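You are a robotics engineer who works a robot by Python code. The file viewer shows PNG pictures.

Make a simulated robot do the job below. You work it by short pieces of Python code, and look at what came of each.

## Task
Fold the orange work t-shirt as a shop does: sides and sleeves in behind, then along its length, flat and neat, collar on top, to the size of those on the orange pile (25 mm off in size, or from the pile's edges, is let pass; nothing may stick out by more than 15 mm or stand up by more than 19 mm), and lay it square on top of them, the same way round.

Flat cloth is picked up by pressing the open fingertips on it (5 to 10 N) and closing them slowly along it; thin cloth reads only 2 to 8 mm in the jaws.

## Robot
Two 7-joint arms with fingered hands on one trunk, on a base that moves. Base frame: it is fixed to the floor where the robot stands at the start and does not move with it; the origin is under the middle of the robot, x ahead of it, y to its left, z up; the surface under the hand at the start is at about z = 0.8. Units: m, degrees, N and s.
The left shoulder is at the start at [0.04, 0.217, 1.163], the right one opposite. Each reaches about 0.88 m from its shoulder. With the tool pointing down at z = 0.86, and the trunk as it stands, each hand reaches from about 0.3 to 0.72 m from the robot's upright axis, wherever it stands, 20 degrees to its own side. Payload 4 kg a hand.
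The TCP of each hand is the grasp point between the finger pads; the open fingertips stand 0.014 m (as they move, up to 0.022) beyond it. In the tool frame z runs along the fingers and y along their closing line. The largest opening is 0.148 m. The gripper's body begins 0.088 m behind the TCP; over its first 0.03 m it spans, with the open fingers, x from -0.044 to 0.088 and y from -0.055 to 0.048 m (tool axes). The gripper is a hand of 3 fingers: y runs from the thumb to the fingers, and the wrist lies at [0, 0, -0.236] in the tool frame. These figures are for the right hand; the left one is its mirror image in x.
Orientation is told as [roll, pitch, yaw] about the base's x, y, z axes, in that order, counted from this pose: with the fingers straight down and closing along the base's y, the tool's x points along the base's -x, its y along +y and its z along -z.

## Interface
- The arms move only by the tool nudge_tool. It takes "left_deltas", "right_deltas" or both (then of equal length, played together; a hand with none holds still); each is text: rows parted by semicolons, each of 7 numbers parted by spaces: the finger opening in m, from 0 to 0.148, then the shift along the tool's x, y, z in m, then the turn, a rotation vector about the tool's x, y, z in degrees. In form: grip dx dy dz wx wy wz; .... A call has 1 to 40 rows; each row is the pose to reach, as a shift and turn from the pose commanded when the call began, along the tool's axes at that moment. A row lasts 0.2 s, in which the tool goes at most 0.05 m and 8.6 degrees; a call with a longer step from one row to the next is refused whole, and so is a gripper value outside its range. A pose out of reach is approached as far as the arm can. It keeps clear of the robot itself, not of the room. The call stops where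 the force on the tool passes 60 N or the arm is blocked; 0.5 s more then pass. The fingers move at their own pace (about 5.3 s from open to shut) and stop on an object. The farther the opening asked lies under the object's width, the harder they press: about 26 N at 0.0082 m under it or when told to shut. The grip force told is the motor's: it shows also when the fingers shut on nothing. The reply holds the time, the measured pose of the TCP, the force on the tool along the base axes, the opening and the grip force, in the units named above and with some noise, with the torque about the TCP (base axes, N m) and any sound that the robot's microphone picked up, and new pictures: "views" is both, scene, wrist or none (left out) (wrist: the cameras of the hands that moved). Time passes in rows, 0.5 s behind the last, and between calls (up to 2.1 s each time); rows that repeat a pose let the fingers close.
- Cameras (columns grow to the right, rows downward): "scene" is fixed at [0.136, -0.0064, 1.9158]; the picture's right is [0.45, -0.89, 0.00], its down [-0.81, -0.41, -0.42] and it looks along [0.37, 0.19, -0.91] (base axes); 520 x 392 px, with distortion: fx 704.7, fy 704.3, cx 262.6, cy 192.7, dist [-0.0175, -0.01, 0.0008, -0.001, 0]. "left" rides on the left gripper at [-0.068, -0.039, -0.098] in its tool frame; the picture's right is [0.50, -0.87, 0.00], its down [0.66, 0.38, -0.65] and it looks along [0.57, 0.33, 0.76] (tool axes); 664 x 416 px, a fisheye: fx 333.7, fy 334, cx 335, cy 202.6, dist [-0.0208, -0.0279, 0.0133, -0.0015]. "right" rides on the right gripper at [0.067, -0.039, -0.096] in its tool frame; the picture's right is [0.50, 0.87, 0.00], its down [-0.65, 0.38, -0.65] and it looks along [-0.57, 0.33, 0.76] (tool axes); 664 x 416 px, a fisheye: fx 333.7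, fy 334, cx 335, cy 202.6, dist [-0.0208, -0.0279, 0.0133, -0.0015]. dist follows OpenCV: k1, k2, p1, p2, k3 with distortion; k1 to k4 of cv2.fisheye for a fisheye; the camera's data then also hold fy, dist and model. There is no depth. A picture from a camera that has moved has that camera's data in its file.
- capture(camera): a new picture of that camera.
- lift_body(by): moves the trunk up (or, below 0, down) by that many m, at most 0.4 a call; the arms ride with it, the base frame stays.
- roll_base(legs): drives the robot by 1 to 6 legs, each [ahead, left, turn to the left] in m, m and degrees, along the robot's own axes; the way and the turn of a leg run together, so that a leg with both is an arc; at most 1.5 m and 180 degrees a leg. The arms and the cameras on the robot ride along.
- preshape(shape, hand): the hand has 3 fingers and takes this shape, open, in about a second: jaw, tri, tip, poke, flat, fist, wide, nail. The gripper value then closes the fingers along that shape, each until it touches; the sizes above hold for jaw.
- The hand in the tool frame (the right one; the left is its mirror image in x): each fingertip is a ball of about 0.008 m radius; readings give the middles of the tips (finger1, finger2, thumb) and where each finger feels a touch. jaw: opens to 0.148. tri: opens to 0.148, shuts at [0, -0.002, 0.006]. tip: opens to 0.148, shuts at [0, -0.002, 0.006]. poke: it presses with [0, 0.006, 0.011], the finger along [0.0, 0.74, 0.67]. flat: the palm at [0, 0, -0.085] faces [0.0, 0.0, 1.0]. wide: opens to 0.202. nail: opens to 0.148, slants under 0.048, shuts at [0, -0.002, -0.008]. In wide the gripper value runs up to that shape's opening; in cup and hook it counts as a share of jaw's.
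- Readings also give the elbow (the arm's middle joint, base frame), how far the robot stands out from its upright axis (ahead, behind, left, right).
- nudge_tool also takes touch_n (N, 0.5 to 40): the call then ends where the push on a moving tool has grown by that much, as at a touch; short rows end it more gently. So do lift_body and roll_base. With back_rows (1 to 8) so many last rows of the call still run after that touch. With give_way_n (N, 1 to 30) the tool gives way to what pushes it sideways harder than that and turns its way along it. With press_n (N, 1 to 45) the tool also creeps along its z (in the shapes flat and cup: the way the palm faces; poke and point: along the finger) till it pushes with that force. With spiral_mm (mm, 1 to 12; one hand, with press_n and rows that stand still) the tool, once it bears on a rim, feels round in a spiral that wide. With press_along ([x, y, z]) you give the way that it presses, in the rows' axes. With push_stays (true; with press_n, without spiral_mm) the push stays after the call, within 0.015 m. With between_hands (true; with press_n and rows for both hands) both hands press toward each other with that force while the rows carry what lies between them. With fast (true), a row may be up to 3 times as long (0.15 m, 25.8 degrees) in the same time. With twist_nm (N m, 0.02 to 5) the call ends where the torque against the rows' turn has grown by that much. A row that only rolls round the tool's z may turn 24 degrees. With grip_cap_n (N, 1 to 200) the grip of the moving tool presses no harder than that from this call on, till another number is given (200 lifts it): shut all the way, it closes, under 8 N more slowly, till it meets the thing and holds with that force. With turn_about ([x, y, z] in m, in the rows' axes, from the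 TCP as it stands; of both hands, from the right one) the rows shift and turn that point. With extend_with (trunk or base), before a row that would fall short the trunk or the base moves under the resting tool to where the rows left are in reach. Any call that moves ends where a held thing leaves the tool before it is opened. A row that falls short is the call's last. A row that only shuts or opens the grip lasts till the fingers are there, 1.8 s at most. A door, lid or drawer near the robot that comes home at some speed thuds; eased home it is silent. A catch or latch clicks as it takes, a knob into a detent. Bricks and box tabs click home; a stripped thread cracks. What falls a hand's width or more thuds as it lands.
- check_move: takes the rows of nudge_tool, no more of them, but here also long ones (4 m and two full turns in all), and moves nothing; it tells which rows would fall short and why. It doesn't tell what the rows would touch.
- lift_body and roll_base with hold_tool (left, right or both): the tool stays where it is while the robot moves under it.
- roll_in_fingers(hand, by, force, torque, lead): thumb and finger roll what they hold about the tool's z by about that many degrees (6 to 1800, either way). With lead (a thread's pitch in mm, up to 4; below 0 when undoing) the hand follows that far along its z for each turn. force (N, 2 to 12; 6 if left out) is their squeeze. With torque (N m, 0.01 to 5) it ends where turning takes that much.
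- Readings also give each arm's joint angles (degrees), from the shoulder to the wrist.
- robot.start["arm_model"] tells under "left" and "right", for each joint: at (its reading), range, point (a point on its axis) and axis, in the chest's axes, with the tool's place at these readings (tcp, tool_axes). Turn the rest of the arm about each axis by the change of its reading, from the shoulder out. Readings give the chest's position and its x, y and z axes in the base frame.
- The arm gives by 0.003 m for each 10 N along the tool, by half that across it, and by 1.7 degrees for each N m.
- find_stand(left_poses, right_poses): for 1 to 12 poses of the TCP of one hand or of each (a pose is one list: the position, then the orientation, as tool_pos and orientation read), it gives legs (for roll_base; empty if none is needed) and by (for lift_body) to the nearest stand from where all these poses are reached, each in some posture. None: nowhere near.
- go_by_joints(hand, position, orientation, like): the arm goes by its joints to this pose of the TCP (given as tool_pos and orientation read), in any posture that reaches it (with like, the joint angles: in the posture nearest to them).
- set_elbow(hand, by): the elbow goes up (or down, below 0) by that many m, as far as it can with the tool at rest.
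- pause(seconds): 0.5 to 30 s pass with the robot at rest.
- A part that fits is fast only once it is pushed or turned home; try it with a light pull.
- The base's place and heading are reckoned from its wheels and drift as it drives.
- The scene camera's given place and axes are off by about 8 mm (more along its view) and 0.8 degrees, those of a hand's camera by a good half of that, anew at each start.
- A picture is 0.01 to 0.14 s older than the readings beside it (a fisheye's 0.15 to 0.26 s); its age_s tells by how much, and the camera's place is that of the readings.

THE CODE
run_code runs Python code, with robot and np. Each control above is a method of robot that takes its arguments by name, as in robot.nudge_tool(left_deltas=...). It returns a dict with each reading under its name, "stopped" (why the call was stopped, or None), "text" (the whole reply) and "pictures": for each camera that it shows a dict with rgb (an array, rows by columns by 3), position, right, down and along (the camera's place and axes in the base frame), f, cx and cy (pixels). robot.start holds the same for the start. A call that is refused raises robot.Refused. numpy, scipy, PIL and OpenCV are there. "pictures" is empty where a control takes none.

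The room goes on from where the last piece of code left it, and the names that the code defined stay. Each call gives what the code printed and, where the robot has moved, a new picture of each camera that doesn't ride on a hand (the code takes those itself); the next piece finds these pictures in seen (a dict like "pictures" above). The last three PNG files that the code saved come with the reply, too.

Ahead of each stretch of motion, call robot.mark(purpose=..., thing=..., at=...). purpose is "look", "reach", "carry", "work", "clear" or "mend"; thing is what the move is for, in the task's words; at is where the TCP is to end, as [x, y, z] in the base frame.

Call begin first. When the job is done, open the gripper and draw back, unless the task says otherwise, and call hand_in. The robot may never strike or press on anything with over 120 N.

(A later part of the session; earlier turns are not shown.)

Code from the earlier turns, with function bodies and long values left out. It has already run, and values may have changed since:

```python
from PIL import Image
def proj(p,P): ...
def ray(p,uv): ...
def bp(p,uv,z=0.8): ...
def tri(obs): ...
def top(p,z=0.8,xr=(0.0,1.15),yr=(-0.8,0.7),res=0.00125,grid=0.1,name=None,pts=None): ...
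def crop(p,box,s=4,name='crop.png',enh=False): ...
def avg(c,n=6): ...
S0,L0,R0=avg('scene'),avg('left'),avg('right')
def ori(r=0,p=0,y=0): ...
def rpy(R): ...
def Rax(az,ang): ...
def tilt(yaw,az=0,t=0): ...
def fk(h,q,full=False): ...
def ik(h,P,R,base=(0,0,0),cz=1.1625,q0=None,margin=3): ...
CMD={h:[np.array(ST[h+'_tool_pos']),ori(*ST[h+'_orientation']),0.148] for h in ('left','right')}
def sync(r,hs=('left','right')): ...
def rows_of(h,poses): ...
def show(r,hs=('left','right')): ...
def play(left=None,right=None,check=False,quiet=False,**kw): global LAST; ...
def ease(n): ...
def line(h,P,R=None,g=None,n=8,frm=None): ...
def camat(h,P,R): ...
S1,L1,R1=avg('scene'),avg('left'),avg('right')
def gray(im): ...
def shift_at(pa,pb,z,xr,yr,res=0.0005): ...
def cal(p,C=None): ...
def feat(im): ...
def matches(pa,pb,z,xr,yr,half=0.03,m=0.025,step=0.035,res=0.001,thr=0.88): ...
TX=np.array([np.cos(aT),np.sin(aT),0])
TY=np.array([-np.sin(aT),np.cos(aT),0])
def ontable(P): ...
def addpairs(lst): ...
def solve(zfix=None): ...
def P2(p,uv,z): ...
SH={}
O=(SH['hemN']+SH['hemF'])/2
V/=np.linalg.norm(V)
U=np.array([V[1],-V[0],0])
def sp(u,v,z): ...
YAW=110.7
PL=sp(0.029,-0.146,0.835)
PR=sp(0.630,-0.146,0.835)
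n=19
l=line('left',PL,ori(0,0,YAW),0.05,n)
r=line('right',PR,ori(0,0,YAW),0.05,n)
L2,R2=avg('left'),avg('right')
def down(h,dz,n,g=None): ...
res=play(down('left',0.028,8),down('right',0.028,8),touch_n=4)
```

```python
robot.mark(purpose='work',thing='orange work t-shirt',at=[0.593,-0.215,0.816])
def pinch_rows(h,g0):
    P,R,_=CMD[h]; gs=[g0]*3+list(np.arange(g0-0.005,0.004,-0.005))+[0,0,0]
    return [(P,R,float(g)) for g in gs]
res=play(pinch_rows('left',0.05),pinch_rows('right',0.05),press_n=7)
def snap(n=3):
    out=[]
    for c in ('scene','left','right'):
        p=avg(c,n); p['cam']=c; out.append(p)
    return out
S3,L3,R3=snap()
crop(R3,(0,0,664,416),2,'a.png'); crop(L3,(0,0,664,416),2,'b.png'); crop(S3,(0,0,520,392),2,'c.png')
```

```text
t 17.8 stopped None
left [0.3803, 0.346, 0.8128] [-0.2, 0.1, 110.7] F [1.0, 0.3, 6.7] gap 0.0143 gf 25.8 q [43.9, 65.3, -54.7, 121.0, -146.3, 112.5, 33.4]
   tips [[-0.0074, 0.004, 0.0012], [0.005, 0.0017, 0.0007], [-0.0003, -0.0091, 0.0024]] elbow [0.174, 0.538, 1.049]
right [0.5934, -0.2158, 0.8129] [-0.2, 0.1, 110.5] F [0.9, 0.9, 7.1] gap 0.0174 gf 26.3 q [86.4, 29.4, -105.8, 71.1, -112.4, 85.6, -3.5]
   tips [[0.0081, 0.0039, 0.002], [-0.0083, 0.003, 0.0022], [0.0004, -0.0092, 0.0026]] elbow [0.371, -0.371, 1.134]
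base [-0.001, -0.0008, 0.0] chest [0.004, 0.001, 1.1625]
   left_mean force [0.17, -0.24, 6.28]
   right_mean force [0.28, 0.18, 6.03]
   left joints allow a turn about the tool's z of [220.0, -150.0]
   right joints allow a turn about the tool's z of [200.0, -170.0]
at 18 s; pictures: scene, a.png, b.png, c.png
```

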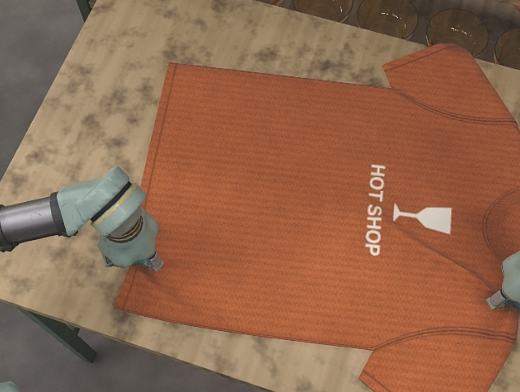

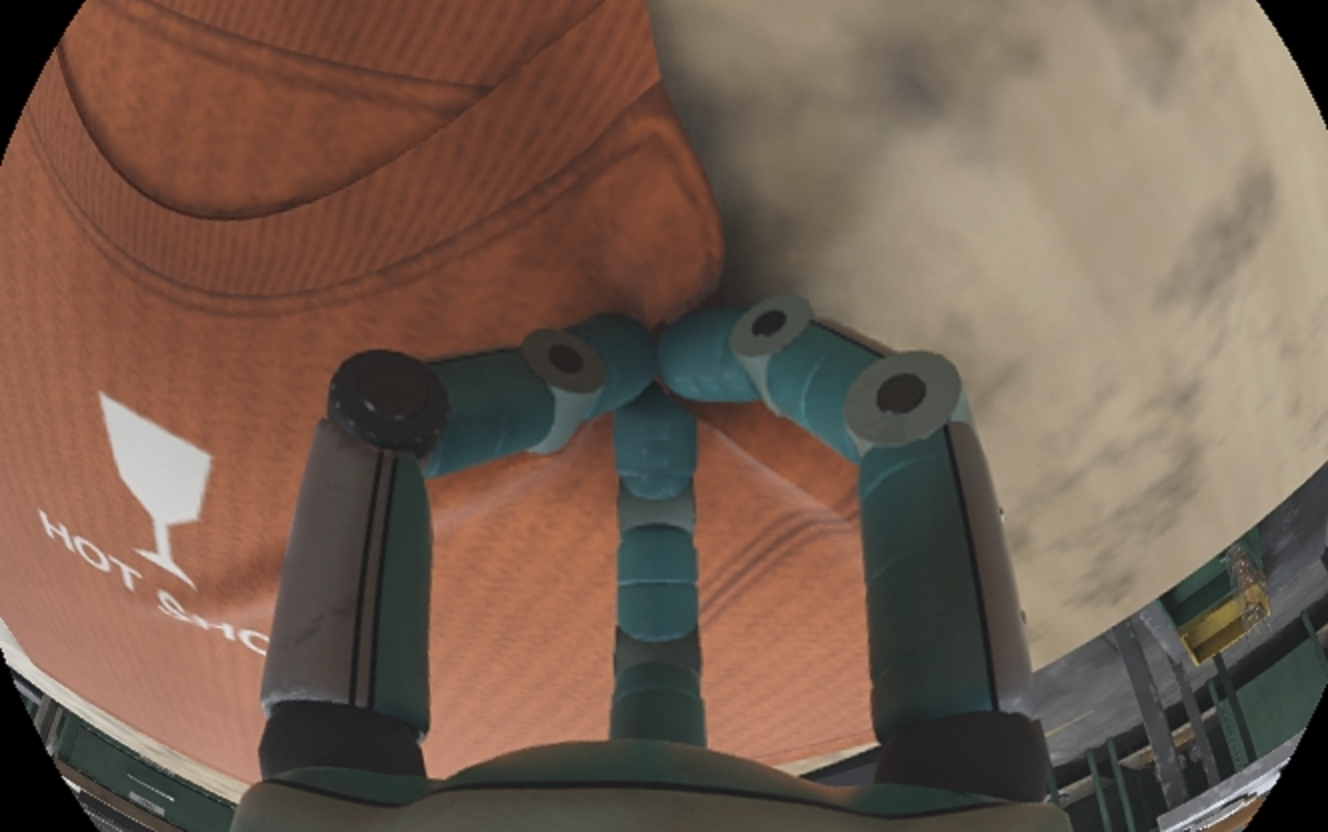

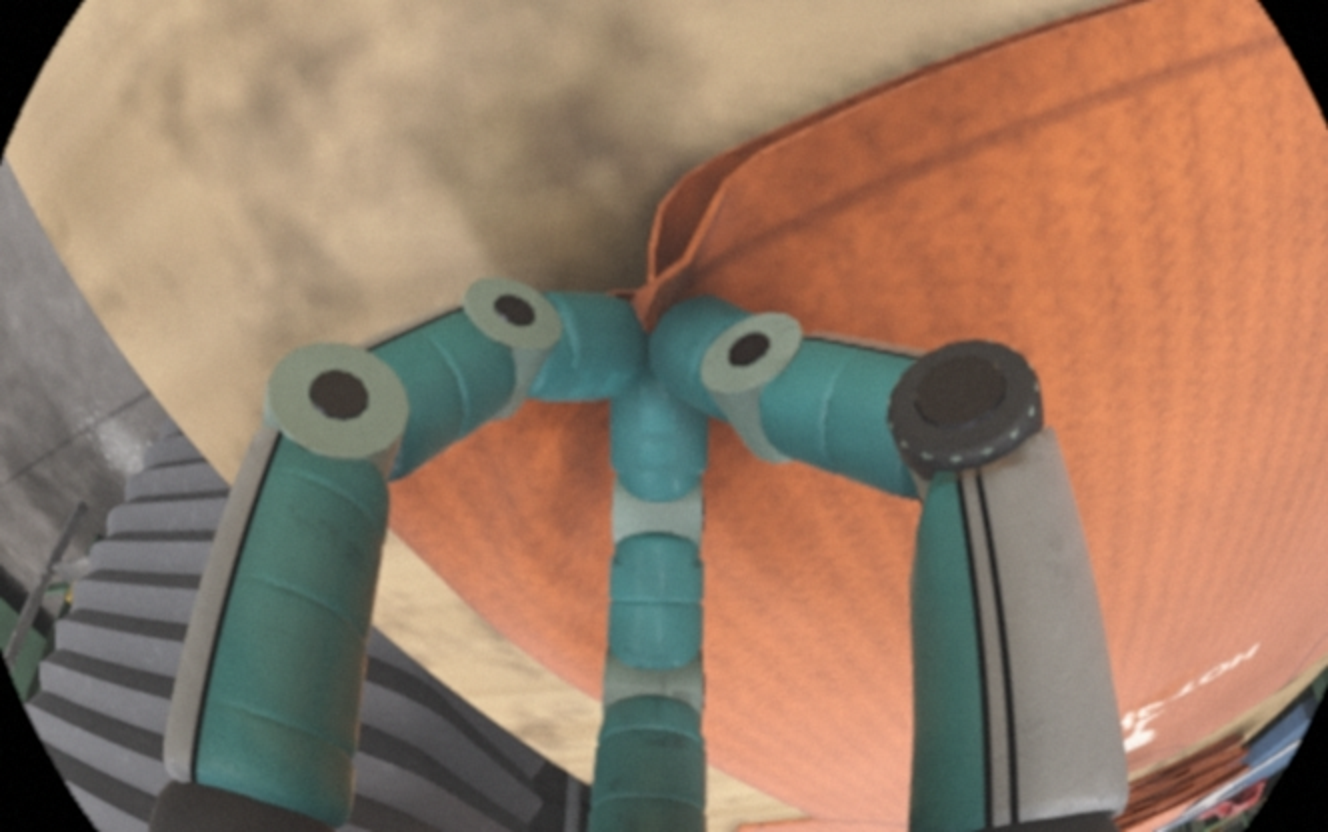

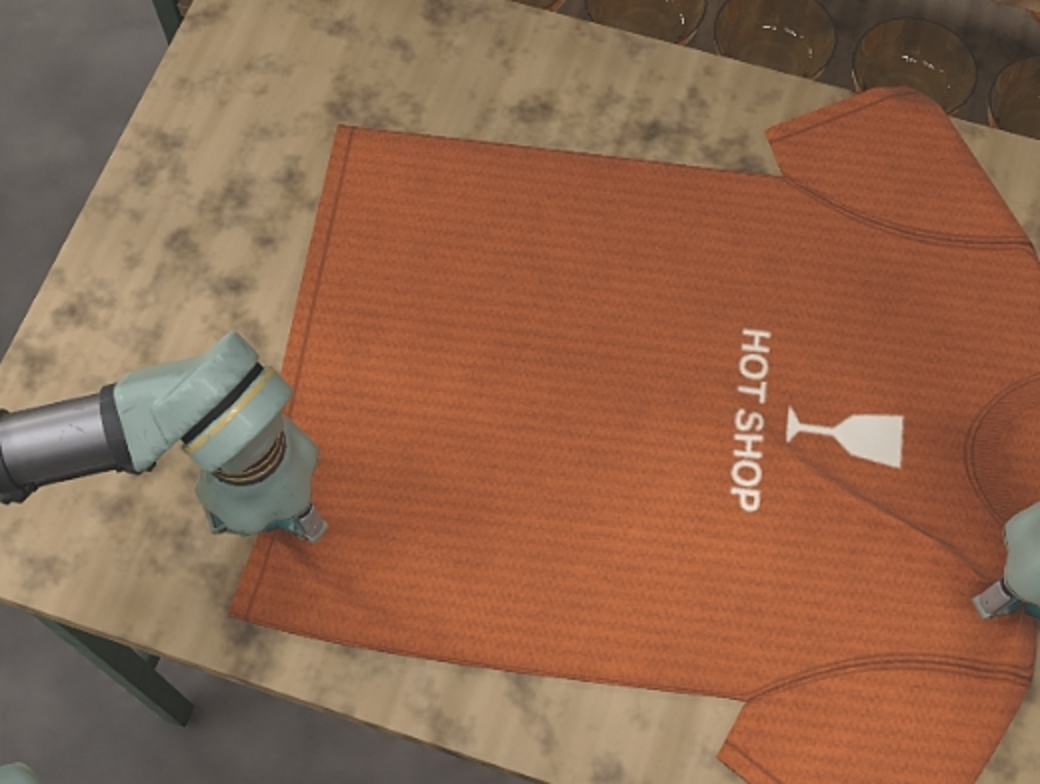

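```python
robot.mark(purpose='work',thing='orange work t-shirt',at=[0.593,-0.215,0.98])
res=robot.lift_body(by=0.168); show(res); sync(res)
S4,L4,R4=snap()
crop(R4,(0,0,664,416),2,'a.png'); crop(L4,(0,0,664,416),2,'b.png'); crop(S4,(0,0,520,392),2,'c.png')
```

```text
t 19.4 stopped the held thing left the tool; the commanded pose is now the measured one
left [0.3801, 0.3462, 0.8679] [0.1, 0.0, 110.7] F [-0.1, 0.0, 0.5] gap 0.0129 gf 26.4 q [44.1, 65.5, -54.4, 121.3, -146.0, 113.1, 33.2]
   tips [[-0.0047, 0.0034, 0.0017], [0.0058, -0.0004, 0.0009], [-0.0006, -0.0081, 0.0023]] elbow [0.173, 0.539, 1.103]
right [0.5924, -0.2161, 0.8666] [0.2, 0.1, 110.5] F [0.0, 0.7, -0.4] gap 0.0171 gf 26.0 q [86.6, 29.6, -105.7, 71.7, -112.6, 86.1, -3.4]
   tips [[0.0081, 0.0039, 0.002], [-0.0083, 0.003, 0.0022], [-0.0002, -0.0084, 0.0008]] elbow [0.371, -0.372, 1.188]
base [-0.0011, -0.0008, 0.0] chest [0.0057, 0.001, 1.2149]
at 20 s; pictures: scene, a.png, b.png, c.png
```

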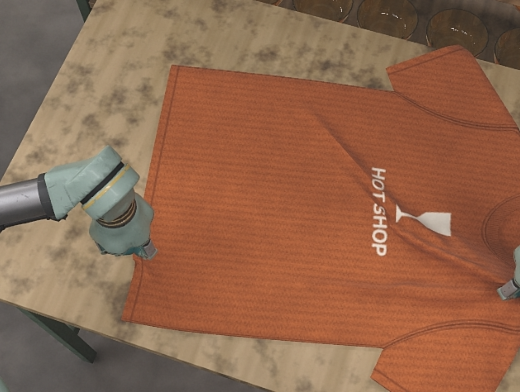

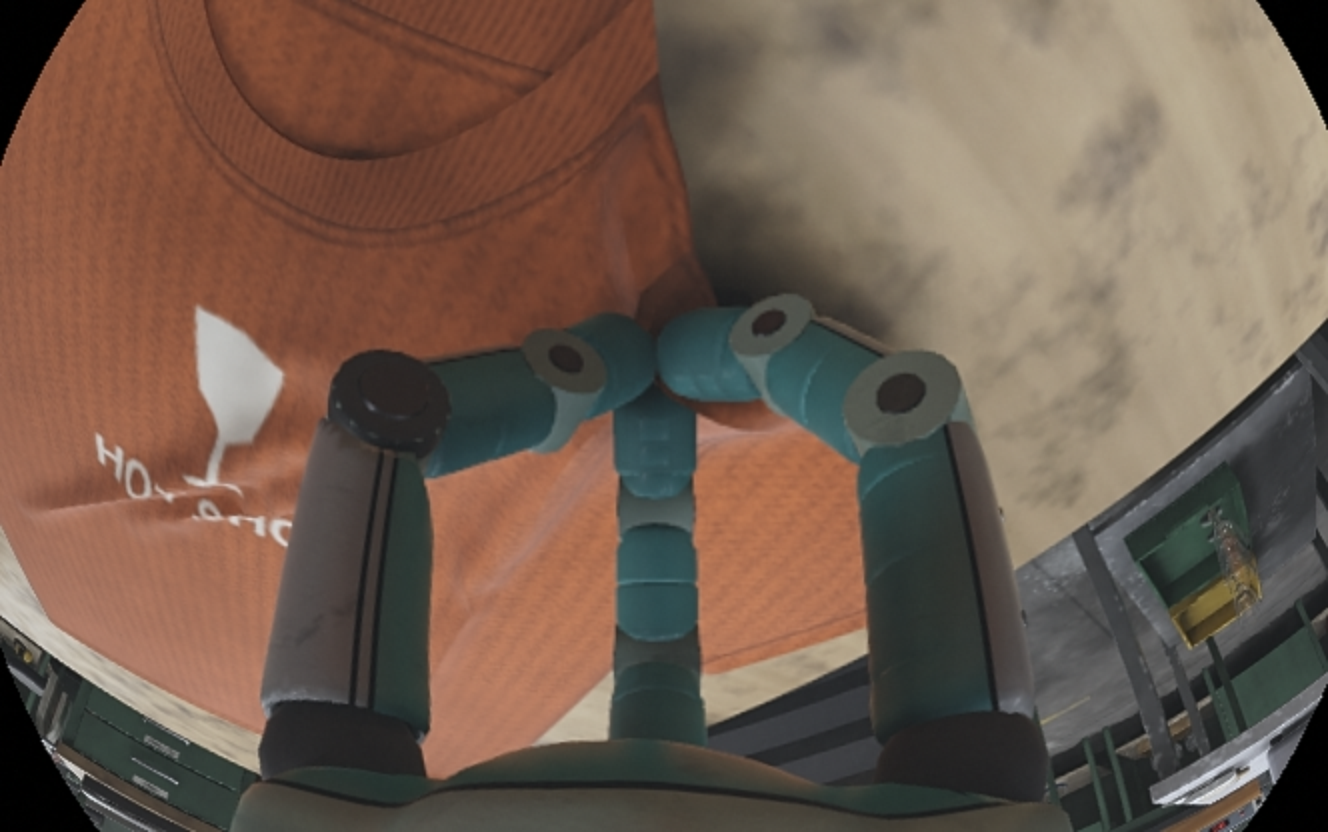

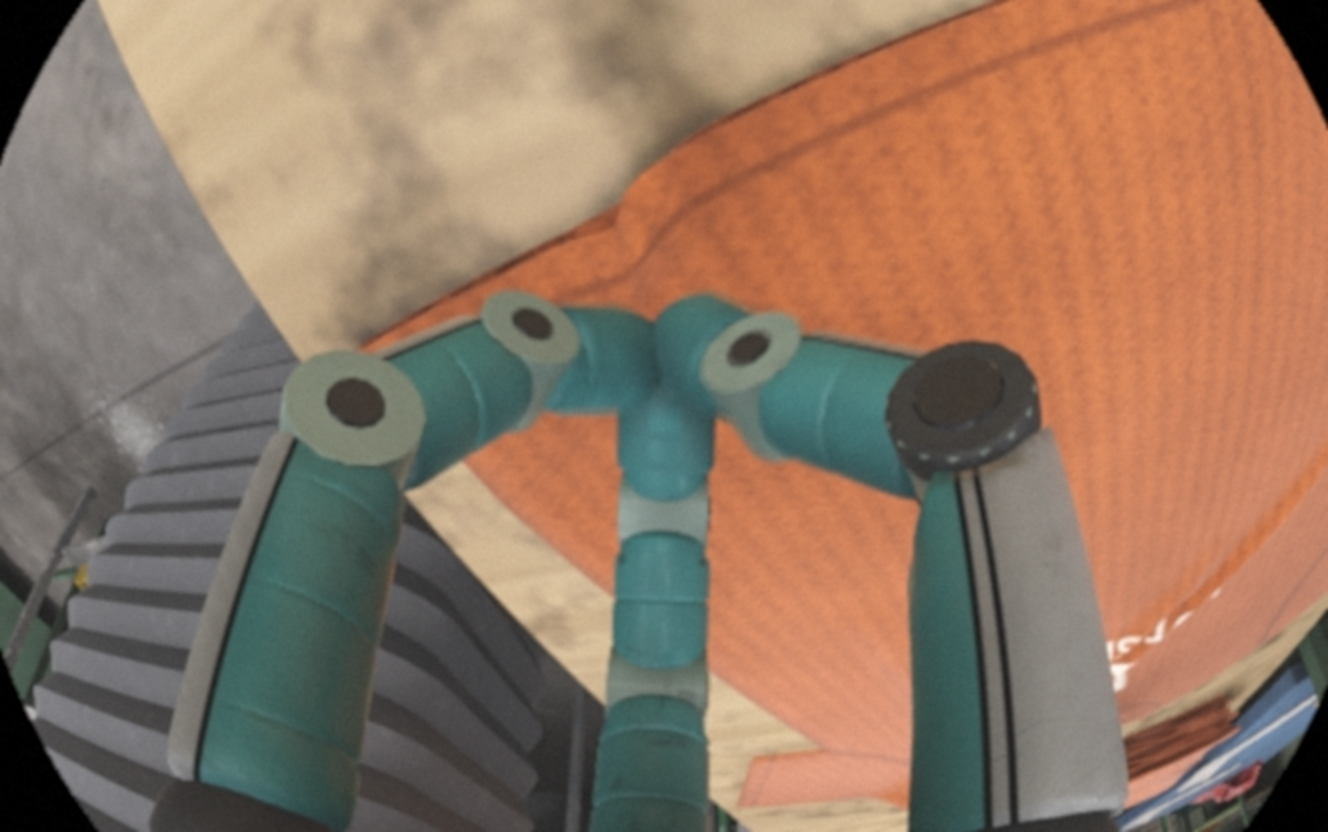

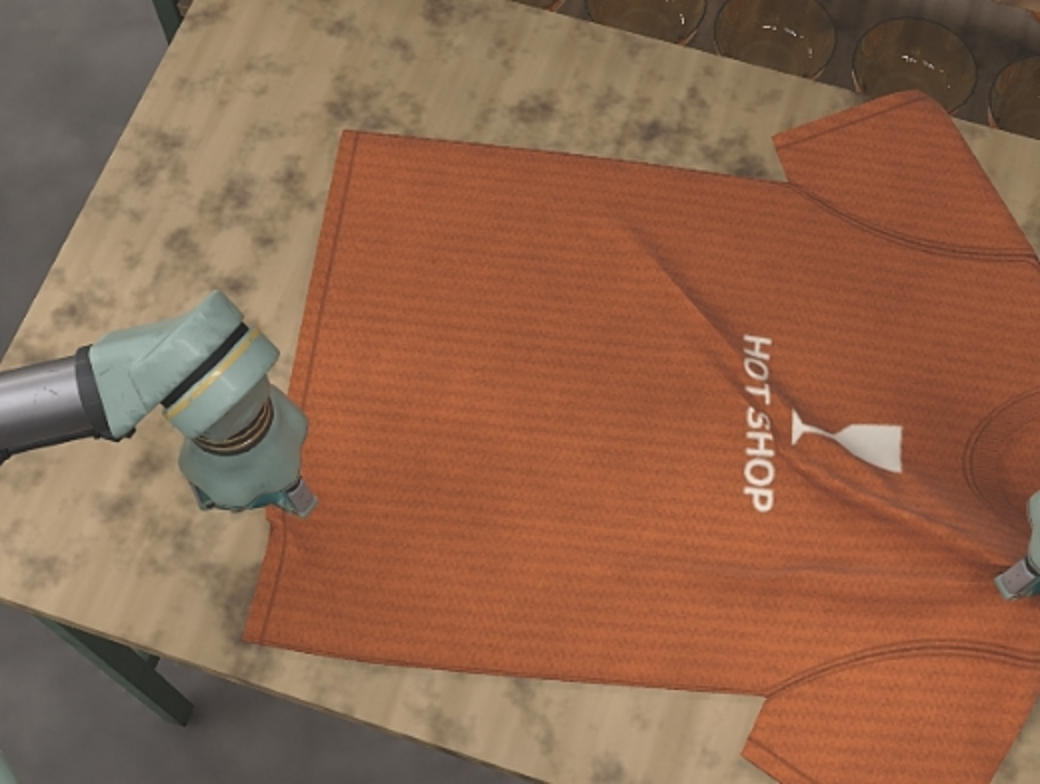

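```python
print(res['text'][-400:])
print({k:v for k,v in S4.items() if k in('position','along')})
addpairs([(S1,R2),(S1,L2),(R1,R2),(L1,L2),(L0,L2),(R0,R2)])
zt=solve(0.802)
a=top(cal(S4),z=0.803,xr=(0.2,0.8),yr=(0.1,0.6),res=0.0007,grid=0.05)
b=top(cal(L4),z=0.803,xr=(0.2,0.8),yr=(0.1,0.6),res=0.0007,grid=0.05)
Image.fromarray(np.hstack([a,b])).save('a.png')
hn=P2(S4,(243,640),.803); hf=P2(S4,(343,130),.803); print(hn,hf,np.linalg.norm(hf-hn))
print(P2(S1,(220.6,635),.803),P2(S1,(330.6,119.6),.803))
```

```text
6, -105.7, 71.7, -112.6, 86.1, -3.4]
right_elbow: [0.371, -0.372, 1.188]
trunk travel left (down, up): [-0.385, 0.121]
robot x, y, heading: [-0.0011, -0.0008, 0.0]
stands out: [0.68, 0.28, 0.62, 0.45]
chest position: [0.0057, 0.001, 1.2149]
chest axes: [[1.0, 0.0, -0.0048], [0.0, 1.0, -0.0009], [0.0048, 0.0009, 1.0]]
stopped: the held thing left the tool; the commanded pose is now the measured one
{'position': array([ 0.136 , -0.0064,  1.9158]), 'along': array([ 0.3733,  0.1907, -0.9079])}
scene right 15
scene left 4
right right 10
left left 2
left left 0
right right 16
z 0.8021 med res mm 0.6110185835316861 {'scene': array([-5.58,  6.73, 15.62, -0.34,  0.16, -0.26]), 'left': array([ 3.1 , -2.39, 10.09, -0.66,  0.07, -0.19]), 'right': array([  4.87,  -2.35, -11.89,   0.14,  -0.5 ,   0.16])}
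[0.28061034 0.31968019 0.803     ] [0.73374577 0.49332505 0.803     ] 0.48526720601602824
[0.27590262 0.33753532 0.803     ] [0.73850722 0.5095159  0.803     ]
at 20 s; pictures: a.png
```

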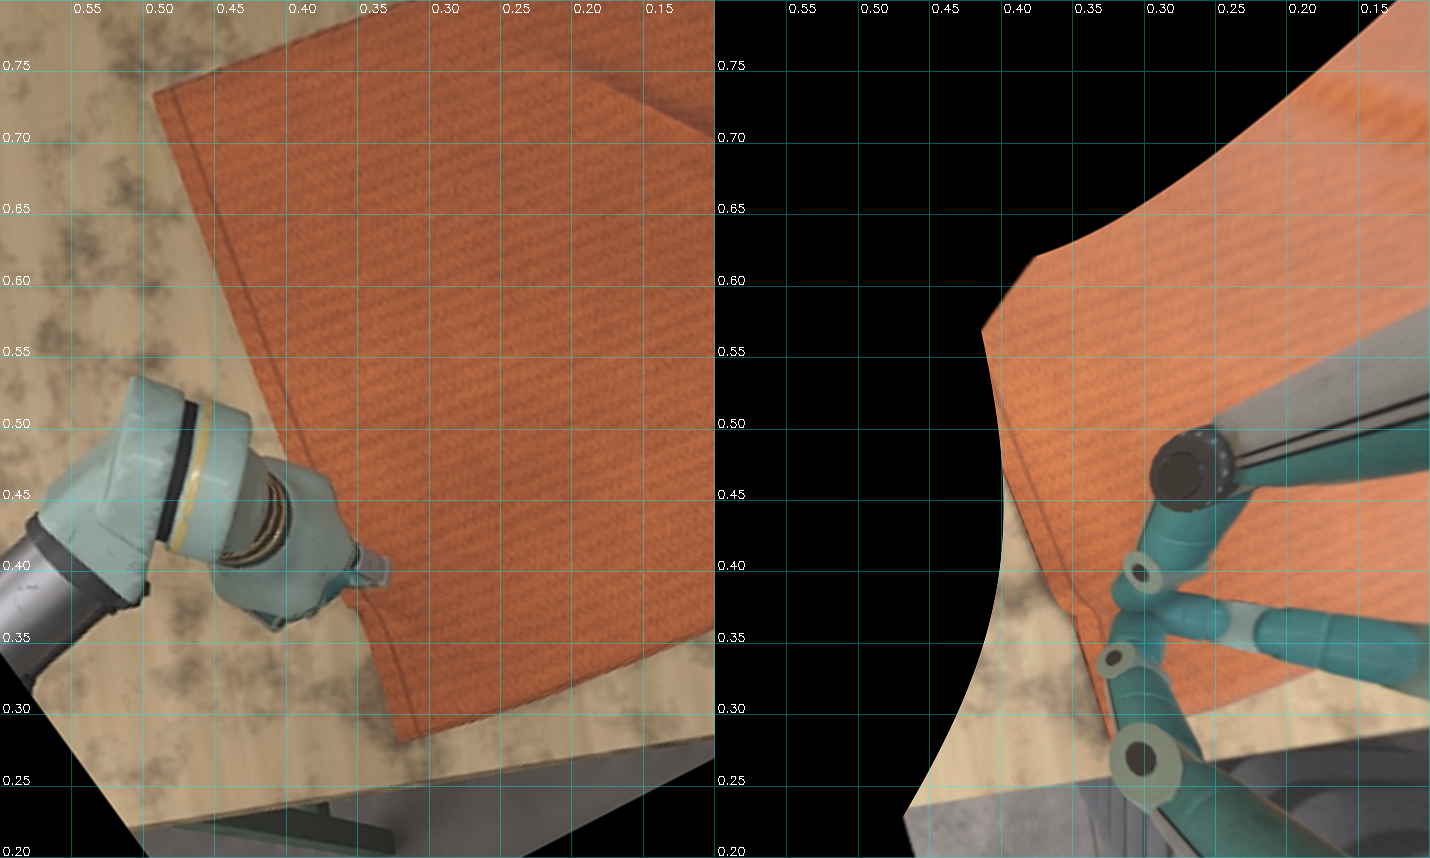

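```python
robot.mark(purpose='mend',thing='orange work t-shirt',at=[0.392,0.322,0.817])
l=line('left',(0.392,0.322,0.824),ori(0,0,140.7),0.075,12)
res=play(l,None,quiet=True)
res=play(down('left',0.012,3),None,touch_n=4); 
def pinch2(h,g0,shift=np.zeros(3),step=0.005):
    P,R,_=CMD[h]; gs=[g0]*2+list(np.arange(g0-step,0.009,-step))+[0,0]
    return [(P+np.array(shift)*min(1,(g0-g)/(g0-0.01)),R,float(g)) for g in gs]
L5=avg('left',2); L5['cam']='left'
res=play(pinch2('left',0.075,U*0.028),None,press_n=8)
S6,L6,R6=snap()
crop(L5,(0,0,664,416),2,'a.png'); crop(L6,(0,0,664,416),2,'b.png'); crop(S6,(0,0,520,392),2,'c.png')
```

```text
t 24.6 stopped stopped in row 3 (left hand): the force on the tool changed by as much as was asked; the commanded pose now lies on the row's line, as far along as the tool got
left [0.3927, 0.3219, 0.8168] [-0.2, 0.1, 140.5] F [-0.7, 0.1, 3.9] gap 0.075 gf 0.0 q [36.7, 57.5, -51.3, 116.4, -154.9, 113.6, 61.8]
   tips [[-0.0407, 0.0227, 0.0054], [0.0395, 0.0227, 0.0059], [0.0, -0.0451, 0.0061]] elbow [0.184, 0.512, 1.054]
right [0.5923, -0.2162, 0.8686] [0.1, 0.1, 110.5] F [-0.1, 0.2, 0.0] gap 0.0171 gf 25.9 q [86.7, 29.6, -105.7, 71.8, -112.6, 86.3, -3.5]
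   tips [[0.0081, 0.0039, 0.002], [-0.0083, 0.003, 0.0022], [-0.0002, -0.0084, 0.0008]] elbow [0.371, -0.372, 1.189]
base [-0.001, -0.0008, 0.0] chest [0.0052, 0.0007, 1.2154]
   left joints allow a turn about the tool's z of [260.0, -120.0]
   stopped in row 3 (left hand) the force on the tool changed by as much as was asked; the commanded pose now lies on the row's line, as far along as the tool got
t 28.9 stopped None
left [0.4024, 0.2957, 0.816] [-0.1, 0.0, 140.7] F [0.6, 0.1, 5.6] gap 0.0056 gf 25.8 q [39.3, 53.6, -53.7, 115.6, -157.2, 116.3, 63.3]
   tips [[-0.0101, 0.0048, 0.006], [0.0085, 0.0042, 0.0056], [0.0001, -0.0096, 0.0054]] elbow [0.204, 0.496, 1.045]
right [0.5921, -0.2165, 0.8687] [0.1, 0.1, 110.5] F [-0.2, 0.0, 0.3] gap 0.0171 gf 26.4 q [86.7, 29.7, -105.7, 71.8, -112.6, 86.3, -3.4]
   tips [[0.0081, 0.0039, 0.002], [-0.0083, 0.003, 0.0022], [-0.0002, -0.0084, 0.0008]] elbow [0.371, -0.372, 1.189]
base [-0.001, -0.0008, 0.0] chest [0.005, 0.0003, 1.2154]
   left_mean force [-0.04, -0.04, 6.08]
   right_mean force [0.01, 0.09, -0.11]
   left joints allow a turn about the tool's z of [280.0, -110.0]
at 29 s; pictures: scene, a.png, b.png, c.png
```

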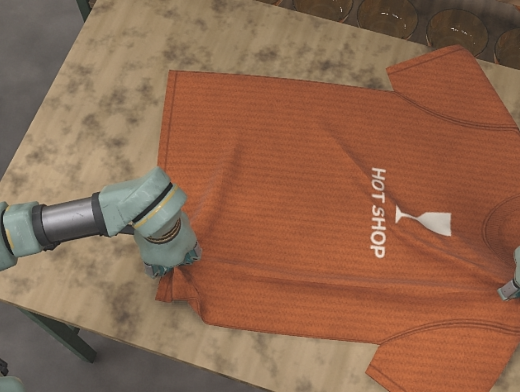

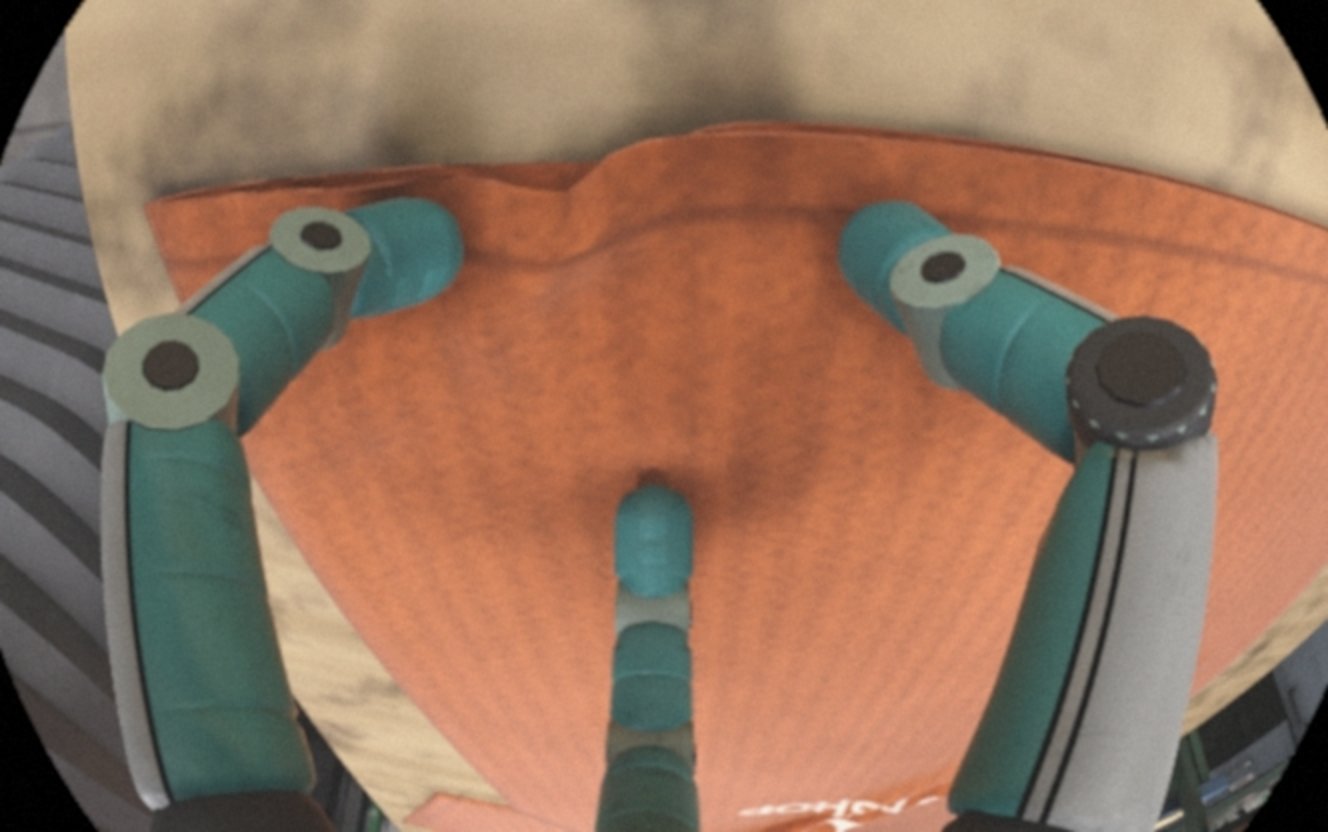

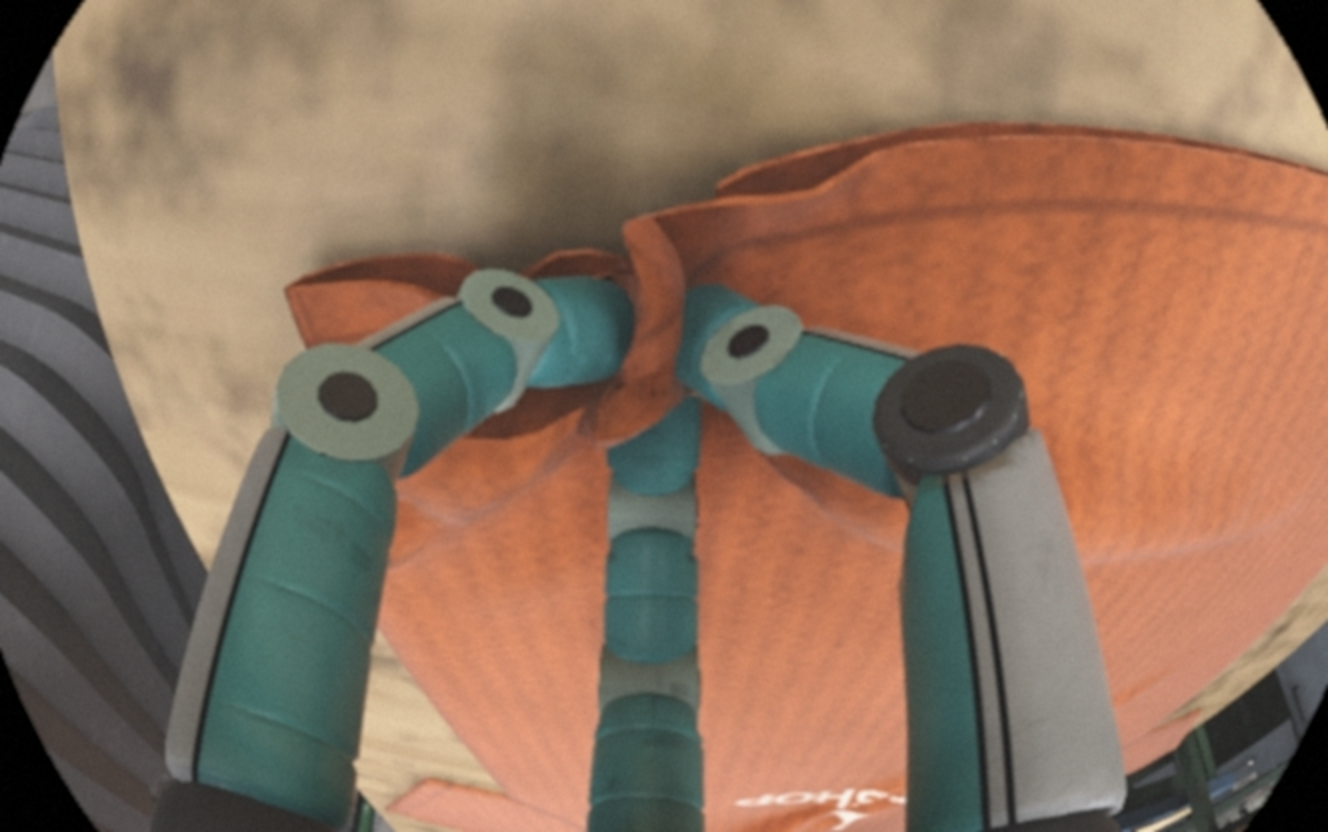

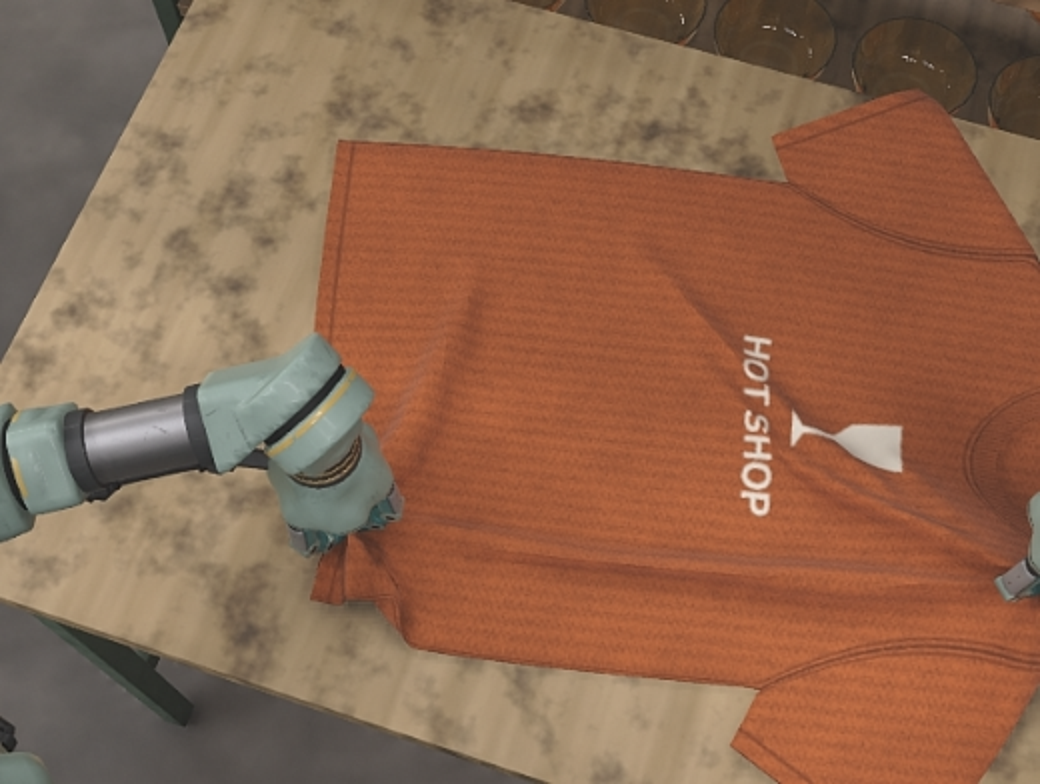

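```python
robot.mark(purpose='work',thing='orange work t-shirt',at=[0.594,-0.221,0.91])
CMD['left'][2]=CMD['right'][2]=0.0
pl,pr=CMD['left'][0].copy(),CMD['right'][0].copy(); e=pr-pl; e[2]=0; print(np.linalg.norm(e)); e/=np.linalg.norm(e)
pl=pl-e*0.008; pr=pr+e*0.004; pl[2]=pr[2]=0.91
l=line('left',pl,n=8); r=line('right',pr,n=8)
res=play(l+[l[-1]]*2,r+[r[-1]]*2)
S7,L7,R7=snap()
crop(R7,(0,0,664,416),2,'a.png'); crop(L7,(0,0,664,416),2,'b.png'); crop(S7,(0,0,520,392),2,'c.png')
```

```text
0.545929702434297
t 31.2 stopped None
left [0.3991, 0.3033, 0.907] [0.0, 0.0, 140.6] F [0.1, -0.7, -1.3] gap 0.0056 gf 26.2 q [52.8, 58.7, -56.0, 122.3, -149.2, 125.0, 63.3]
   tips [[-0.0101, 0.0048, 0.006], [0.0085, 0.0042, 0.0056], [0.0001, -0.0096, 0.0054]] elbow [0.218, 0.516, 1.103]
right [0.5932, -0.22, 0.9123] [0.1, 0.1, 110.5] F [-0.3, 0.7, -0.8] gap 0.0171 gf 25.9 q [91.4, 31.0, -105.8, 74.1, -111.5, 90.3, -4.9]
   tips [[0.0081, 0.0039, 0.002], [-0.0083, 0.003, 0.0022], [-0.0002, -0.0084, 0.0008]] elbow [0.368, -0.38, 1.217]
base [-0.001, -0.0008, 0.0] chest [0.0056, 0.0008, 1.2159]
   left_mean force [0.18, -0.64, -1.25]
   right_mean force [-0.44, 0.53, -0.74]
   left joints allow a turn about the tool's z of [260.0, -120.0]
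   right joints allow a turn about the tool's z of [200.0, -160.0]
at 31 s; pictures: scene, a.png, b.png, c.png
```

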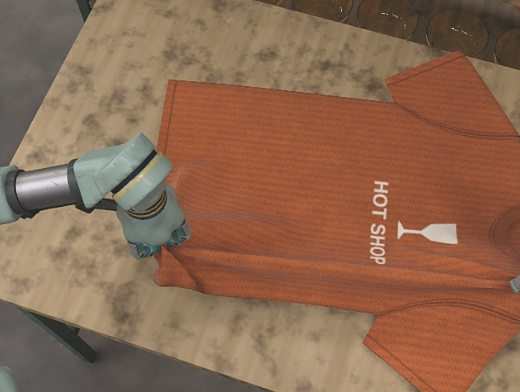

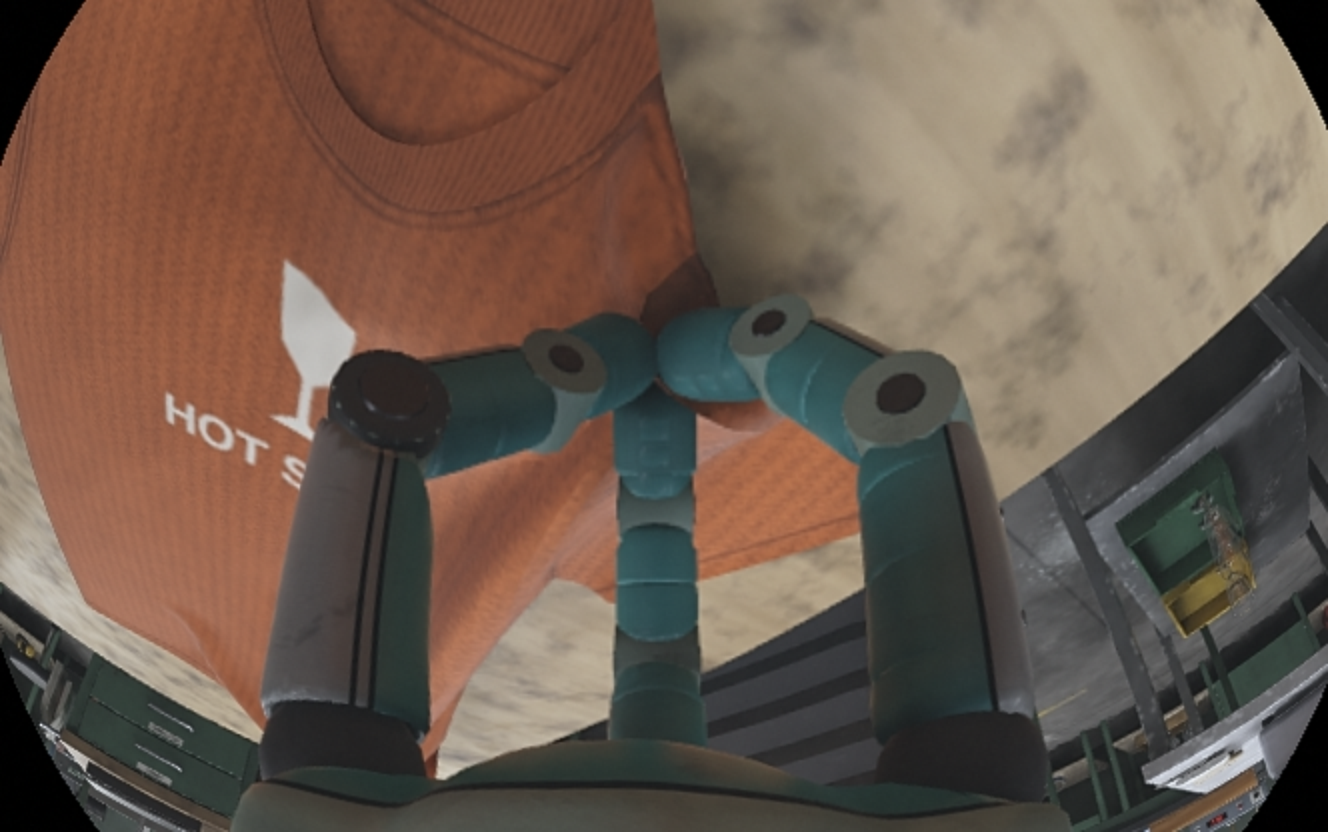

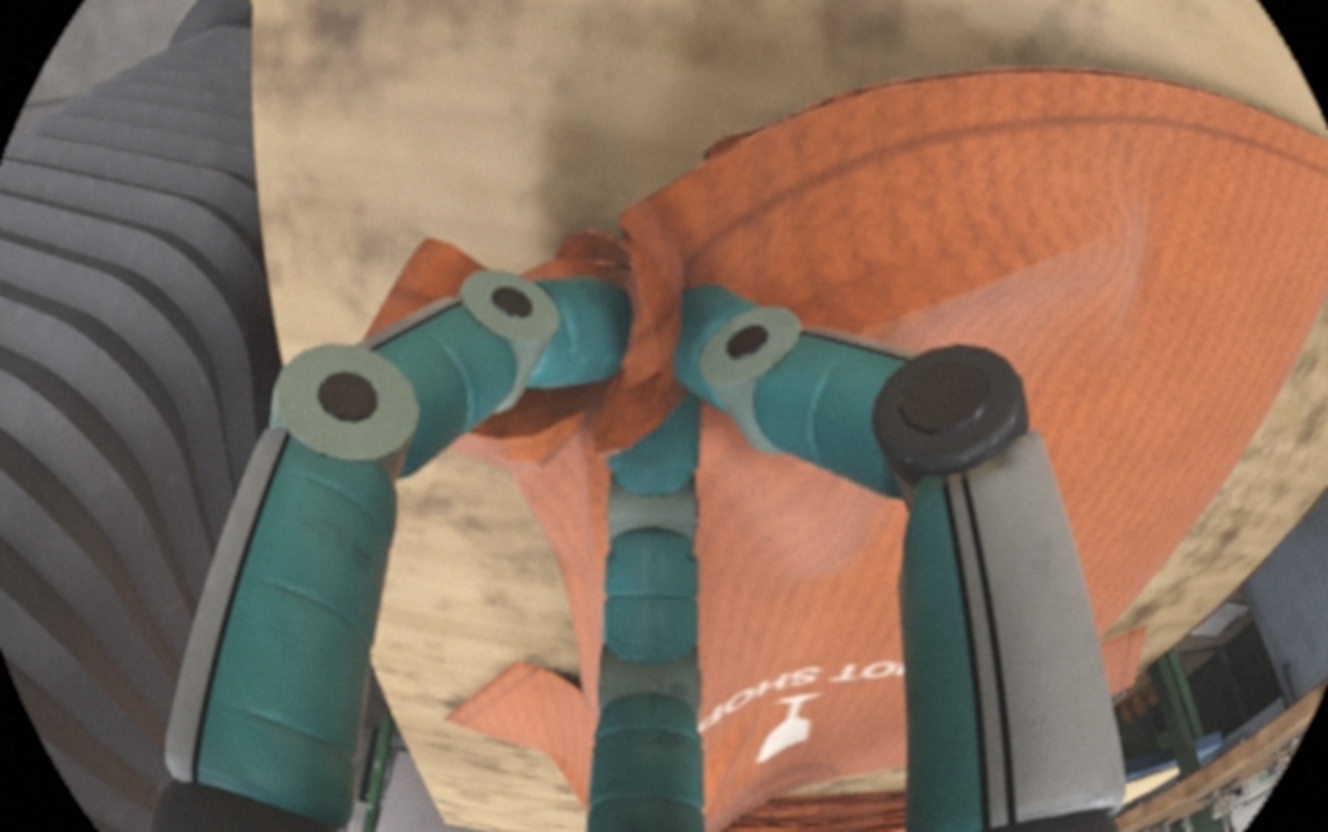

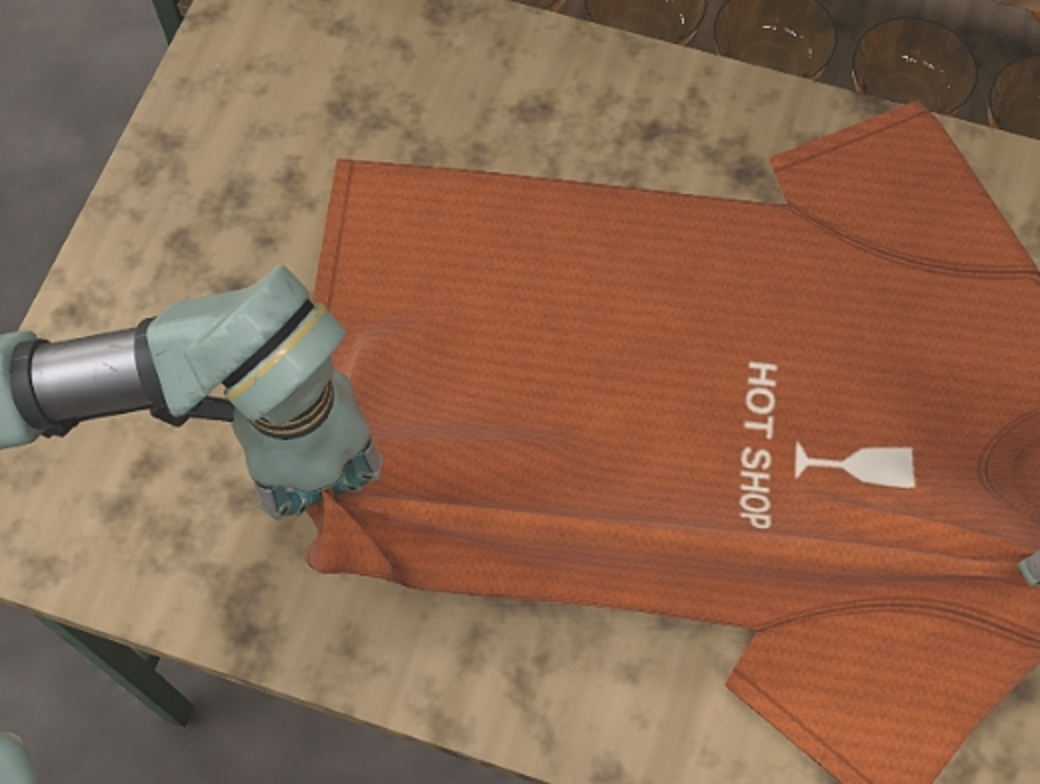

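```python
res=robot.lift_body(by=0.118); show(res); sync(res)
from scipy.interpolate import CubicSpline, PchipInterpolator
def T(a,b,z): return TX*a+TY*b+np.array([0,0,z])
def toT(P): return np.array([np.dot(P,TX),np.dot(P,TY),P[2]])
pl,pr=toT(CMD['left'][0]),toT(CMD['right'][0]); print(pl,pr)
def spl(keys,n,sm=True):
    keys=np.array(keys,float); d=np.r_[0,np.cumsum(np.linalg.norm(np.diff(keys[:,:3],axis=0),axis=1)+1e-4)]
    f=PchipInterpolator(d/d[-1],keys); return f(ease(n) if sm else np.arange(1,n+1)/n)
def pair(keys,n,yl,yr,g=0.0):
    "keys: cx,cy,z,theta,separation[,tilt] of the line between the hands, table frame"
    l=[];r=[]
    for k in spl(keys,n):
        cx,cy,z,th,s=k[:5]; t=k[5] if len(k)>5 else 0
        u=np.array([np.sin(np.radians(th)),-np.cos(np.radians(th))])
        l.append((T(cx-u[0]*s/2,cy-u[1]*s/2,z),tilt(yl+th,8.7+th,t),g)); r.append((T(cx+u[0]*s/2,cy+u[1]*s/2,z),tilt(yr+th,8.7+th,t),g))
    return l,r
def now():
    pl,pr=toT(CMD['left'][0]),toT(CMD['right'][0]); c=(pl+pr)/2; d=pr-pl
    return [c[0],c[1],c[2],np.degrees(np.arctan2(d[0],-d[1])),np.hypot(d[0],d[1])]
k0=now(); print(k0)
YL,YR=140.7-k0[3],110.6-k0[3]
l,r=pair([k0,[0.44,0.0,1.25,7,0.562],[0.34,0.03,1.36,2,0.562],[0.275,0.04,1.365,0,0.562]],18,YL,YR)
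c=play(l,r,check=True)
S8=avg('scene',2); S8['cam']='scene'; crop(S8,(0,0,520,392),2,'c.png')
```

```text
t 33.4 stopped None
left [0.3995, 0.3027, 1.0245] [0.1, 0.0, 140.6] F [0.2, -1.5, -0.7] gap 0.0056 gf 25.7 q [52.1, 58.5, -55.4, 122.3, -149.8, 125.4, 63.0]
   tips [[-0.0101, 0.0048, 0.006], [0.0085, 0.0042, 0.0056], [0.0001, -0.0096, 0.0054]] elbow [0.218, 0.515, 1.219]
right [0.5936, -0.2198, 1.0286] [0.2, 0.1, 110.5] F [-0.4, 0.5, -0.3] gap 0.0171 gf 25.9 q [90.9, 31.0, -105.4, 74.0, -111.9, 90.4, -4.9]
   tips [[0.0081, 0.0039, 0.002], [-0.0083, 0.003, 0.0022], [-0.0002, -0.0084, 0.0008]] elbow [0.368, -0.38, 1.333]
base [-0.001, -0.0008, 0.0] chest [0.0065, 0.0008, 1.3349]
[0.44068996 0.2387884  1.0245    ] [ 0.55352284 -0.30705938  1.0286    ]
[np.float64(0.49710640049409904), np.float64(-0.034135488685536744), np.float64(1.0265499999999999), np.float64(11.679188389085244), np.float64(0.5573877106646683)]
every row is in reach
left fingertips at the last pose, as now bent (base frame): [[0.211, 0.363, 1.359], [0.223, 0.35, 1.359], [0.229, 0.365, 1.36]]
right fingertips at the last pose, as now bent (base frame): [[0.305, -0.206, 1.364], [0.303, -0.19, 1.364], [0.316, -0.196, 1.364]]
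at 34 s; pictures: scene, c.png
```

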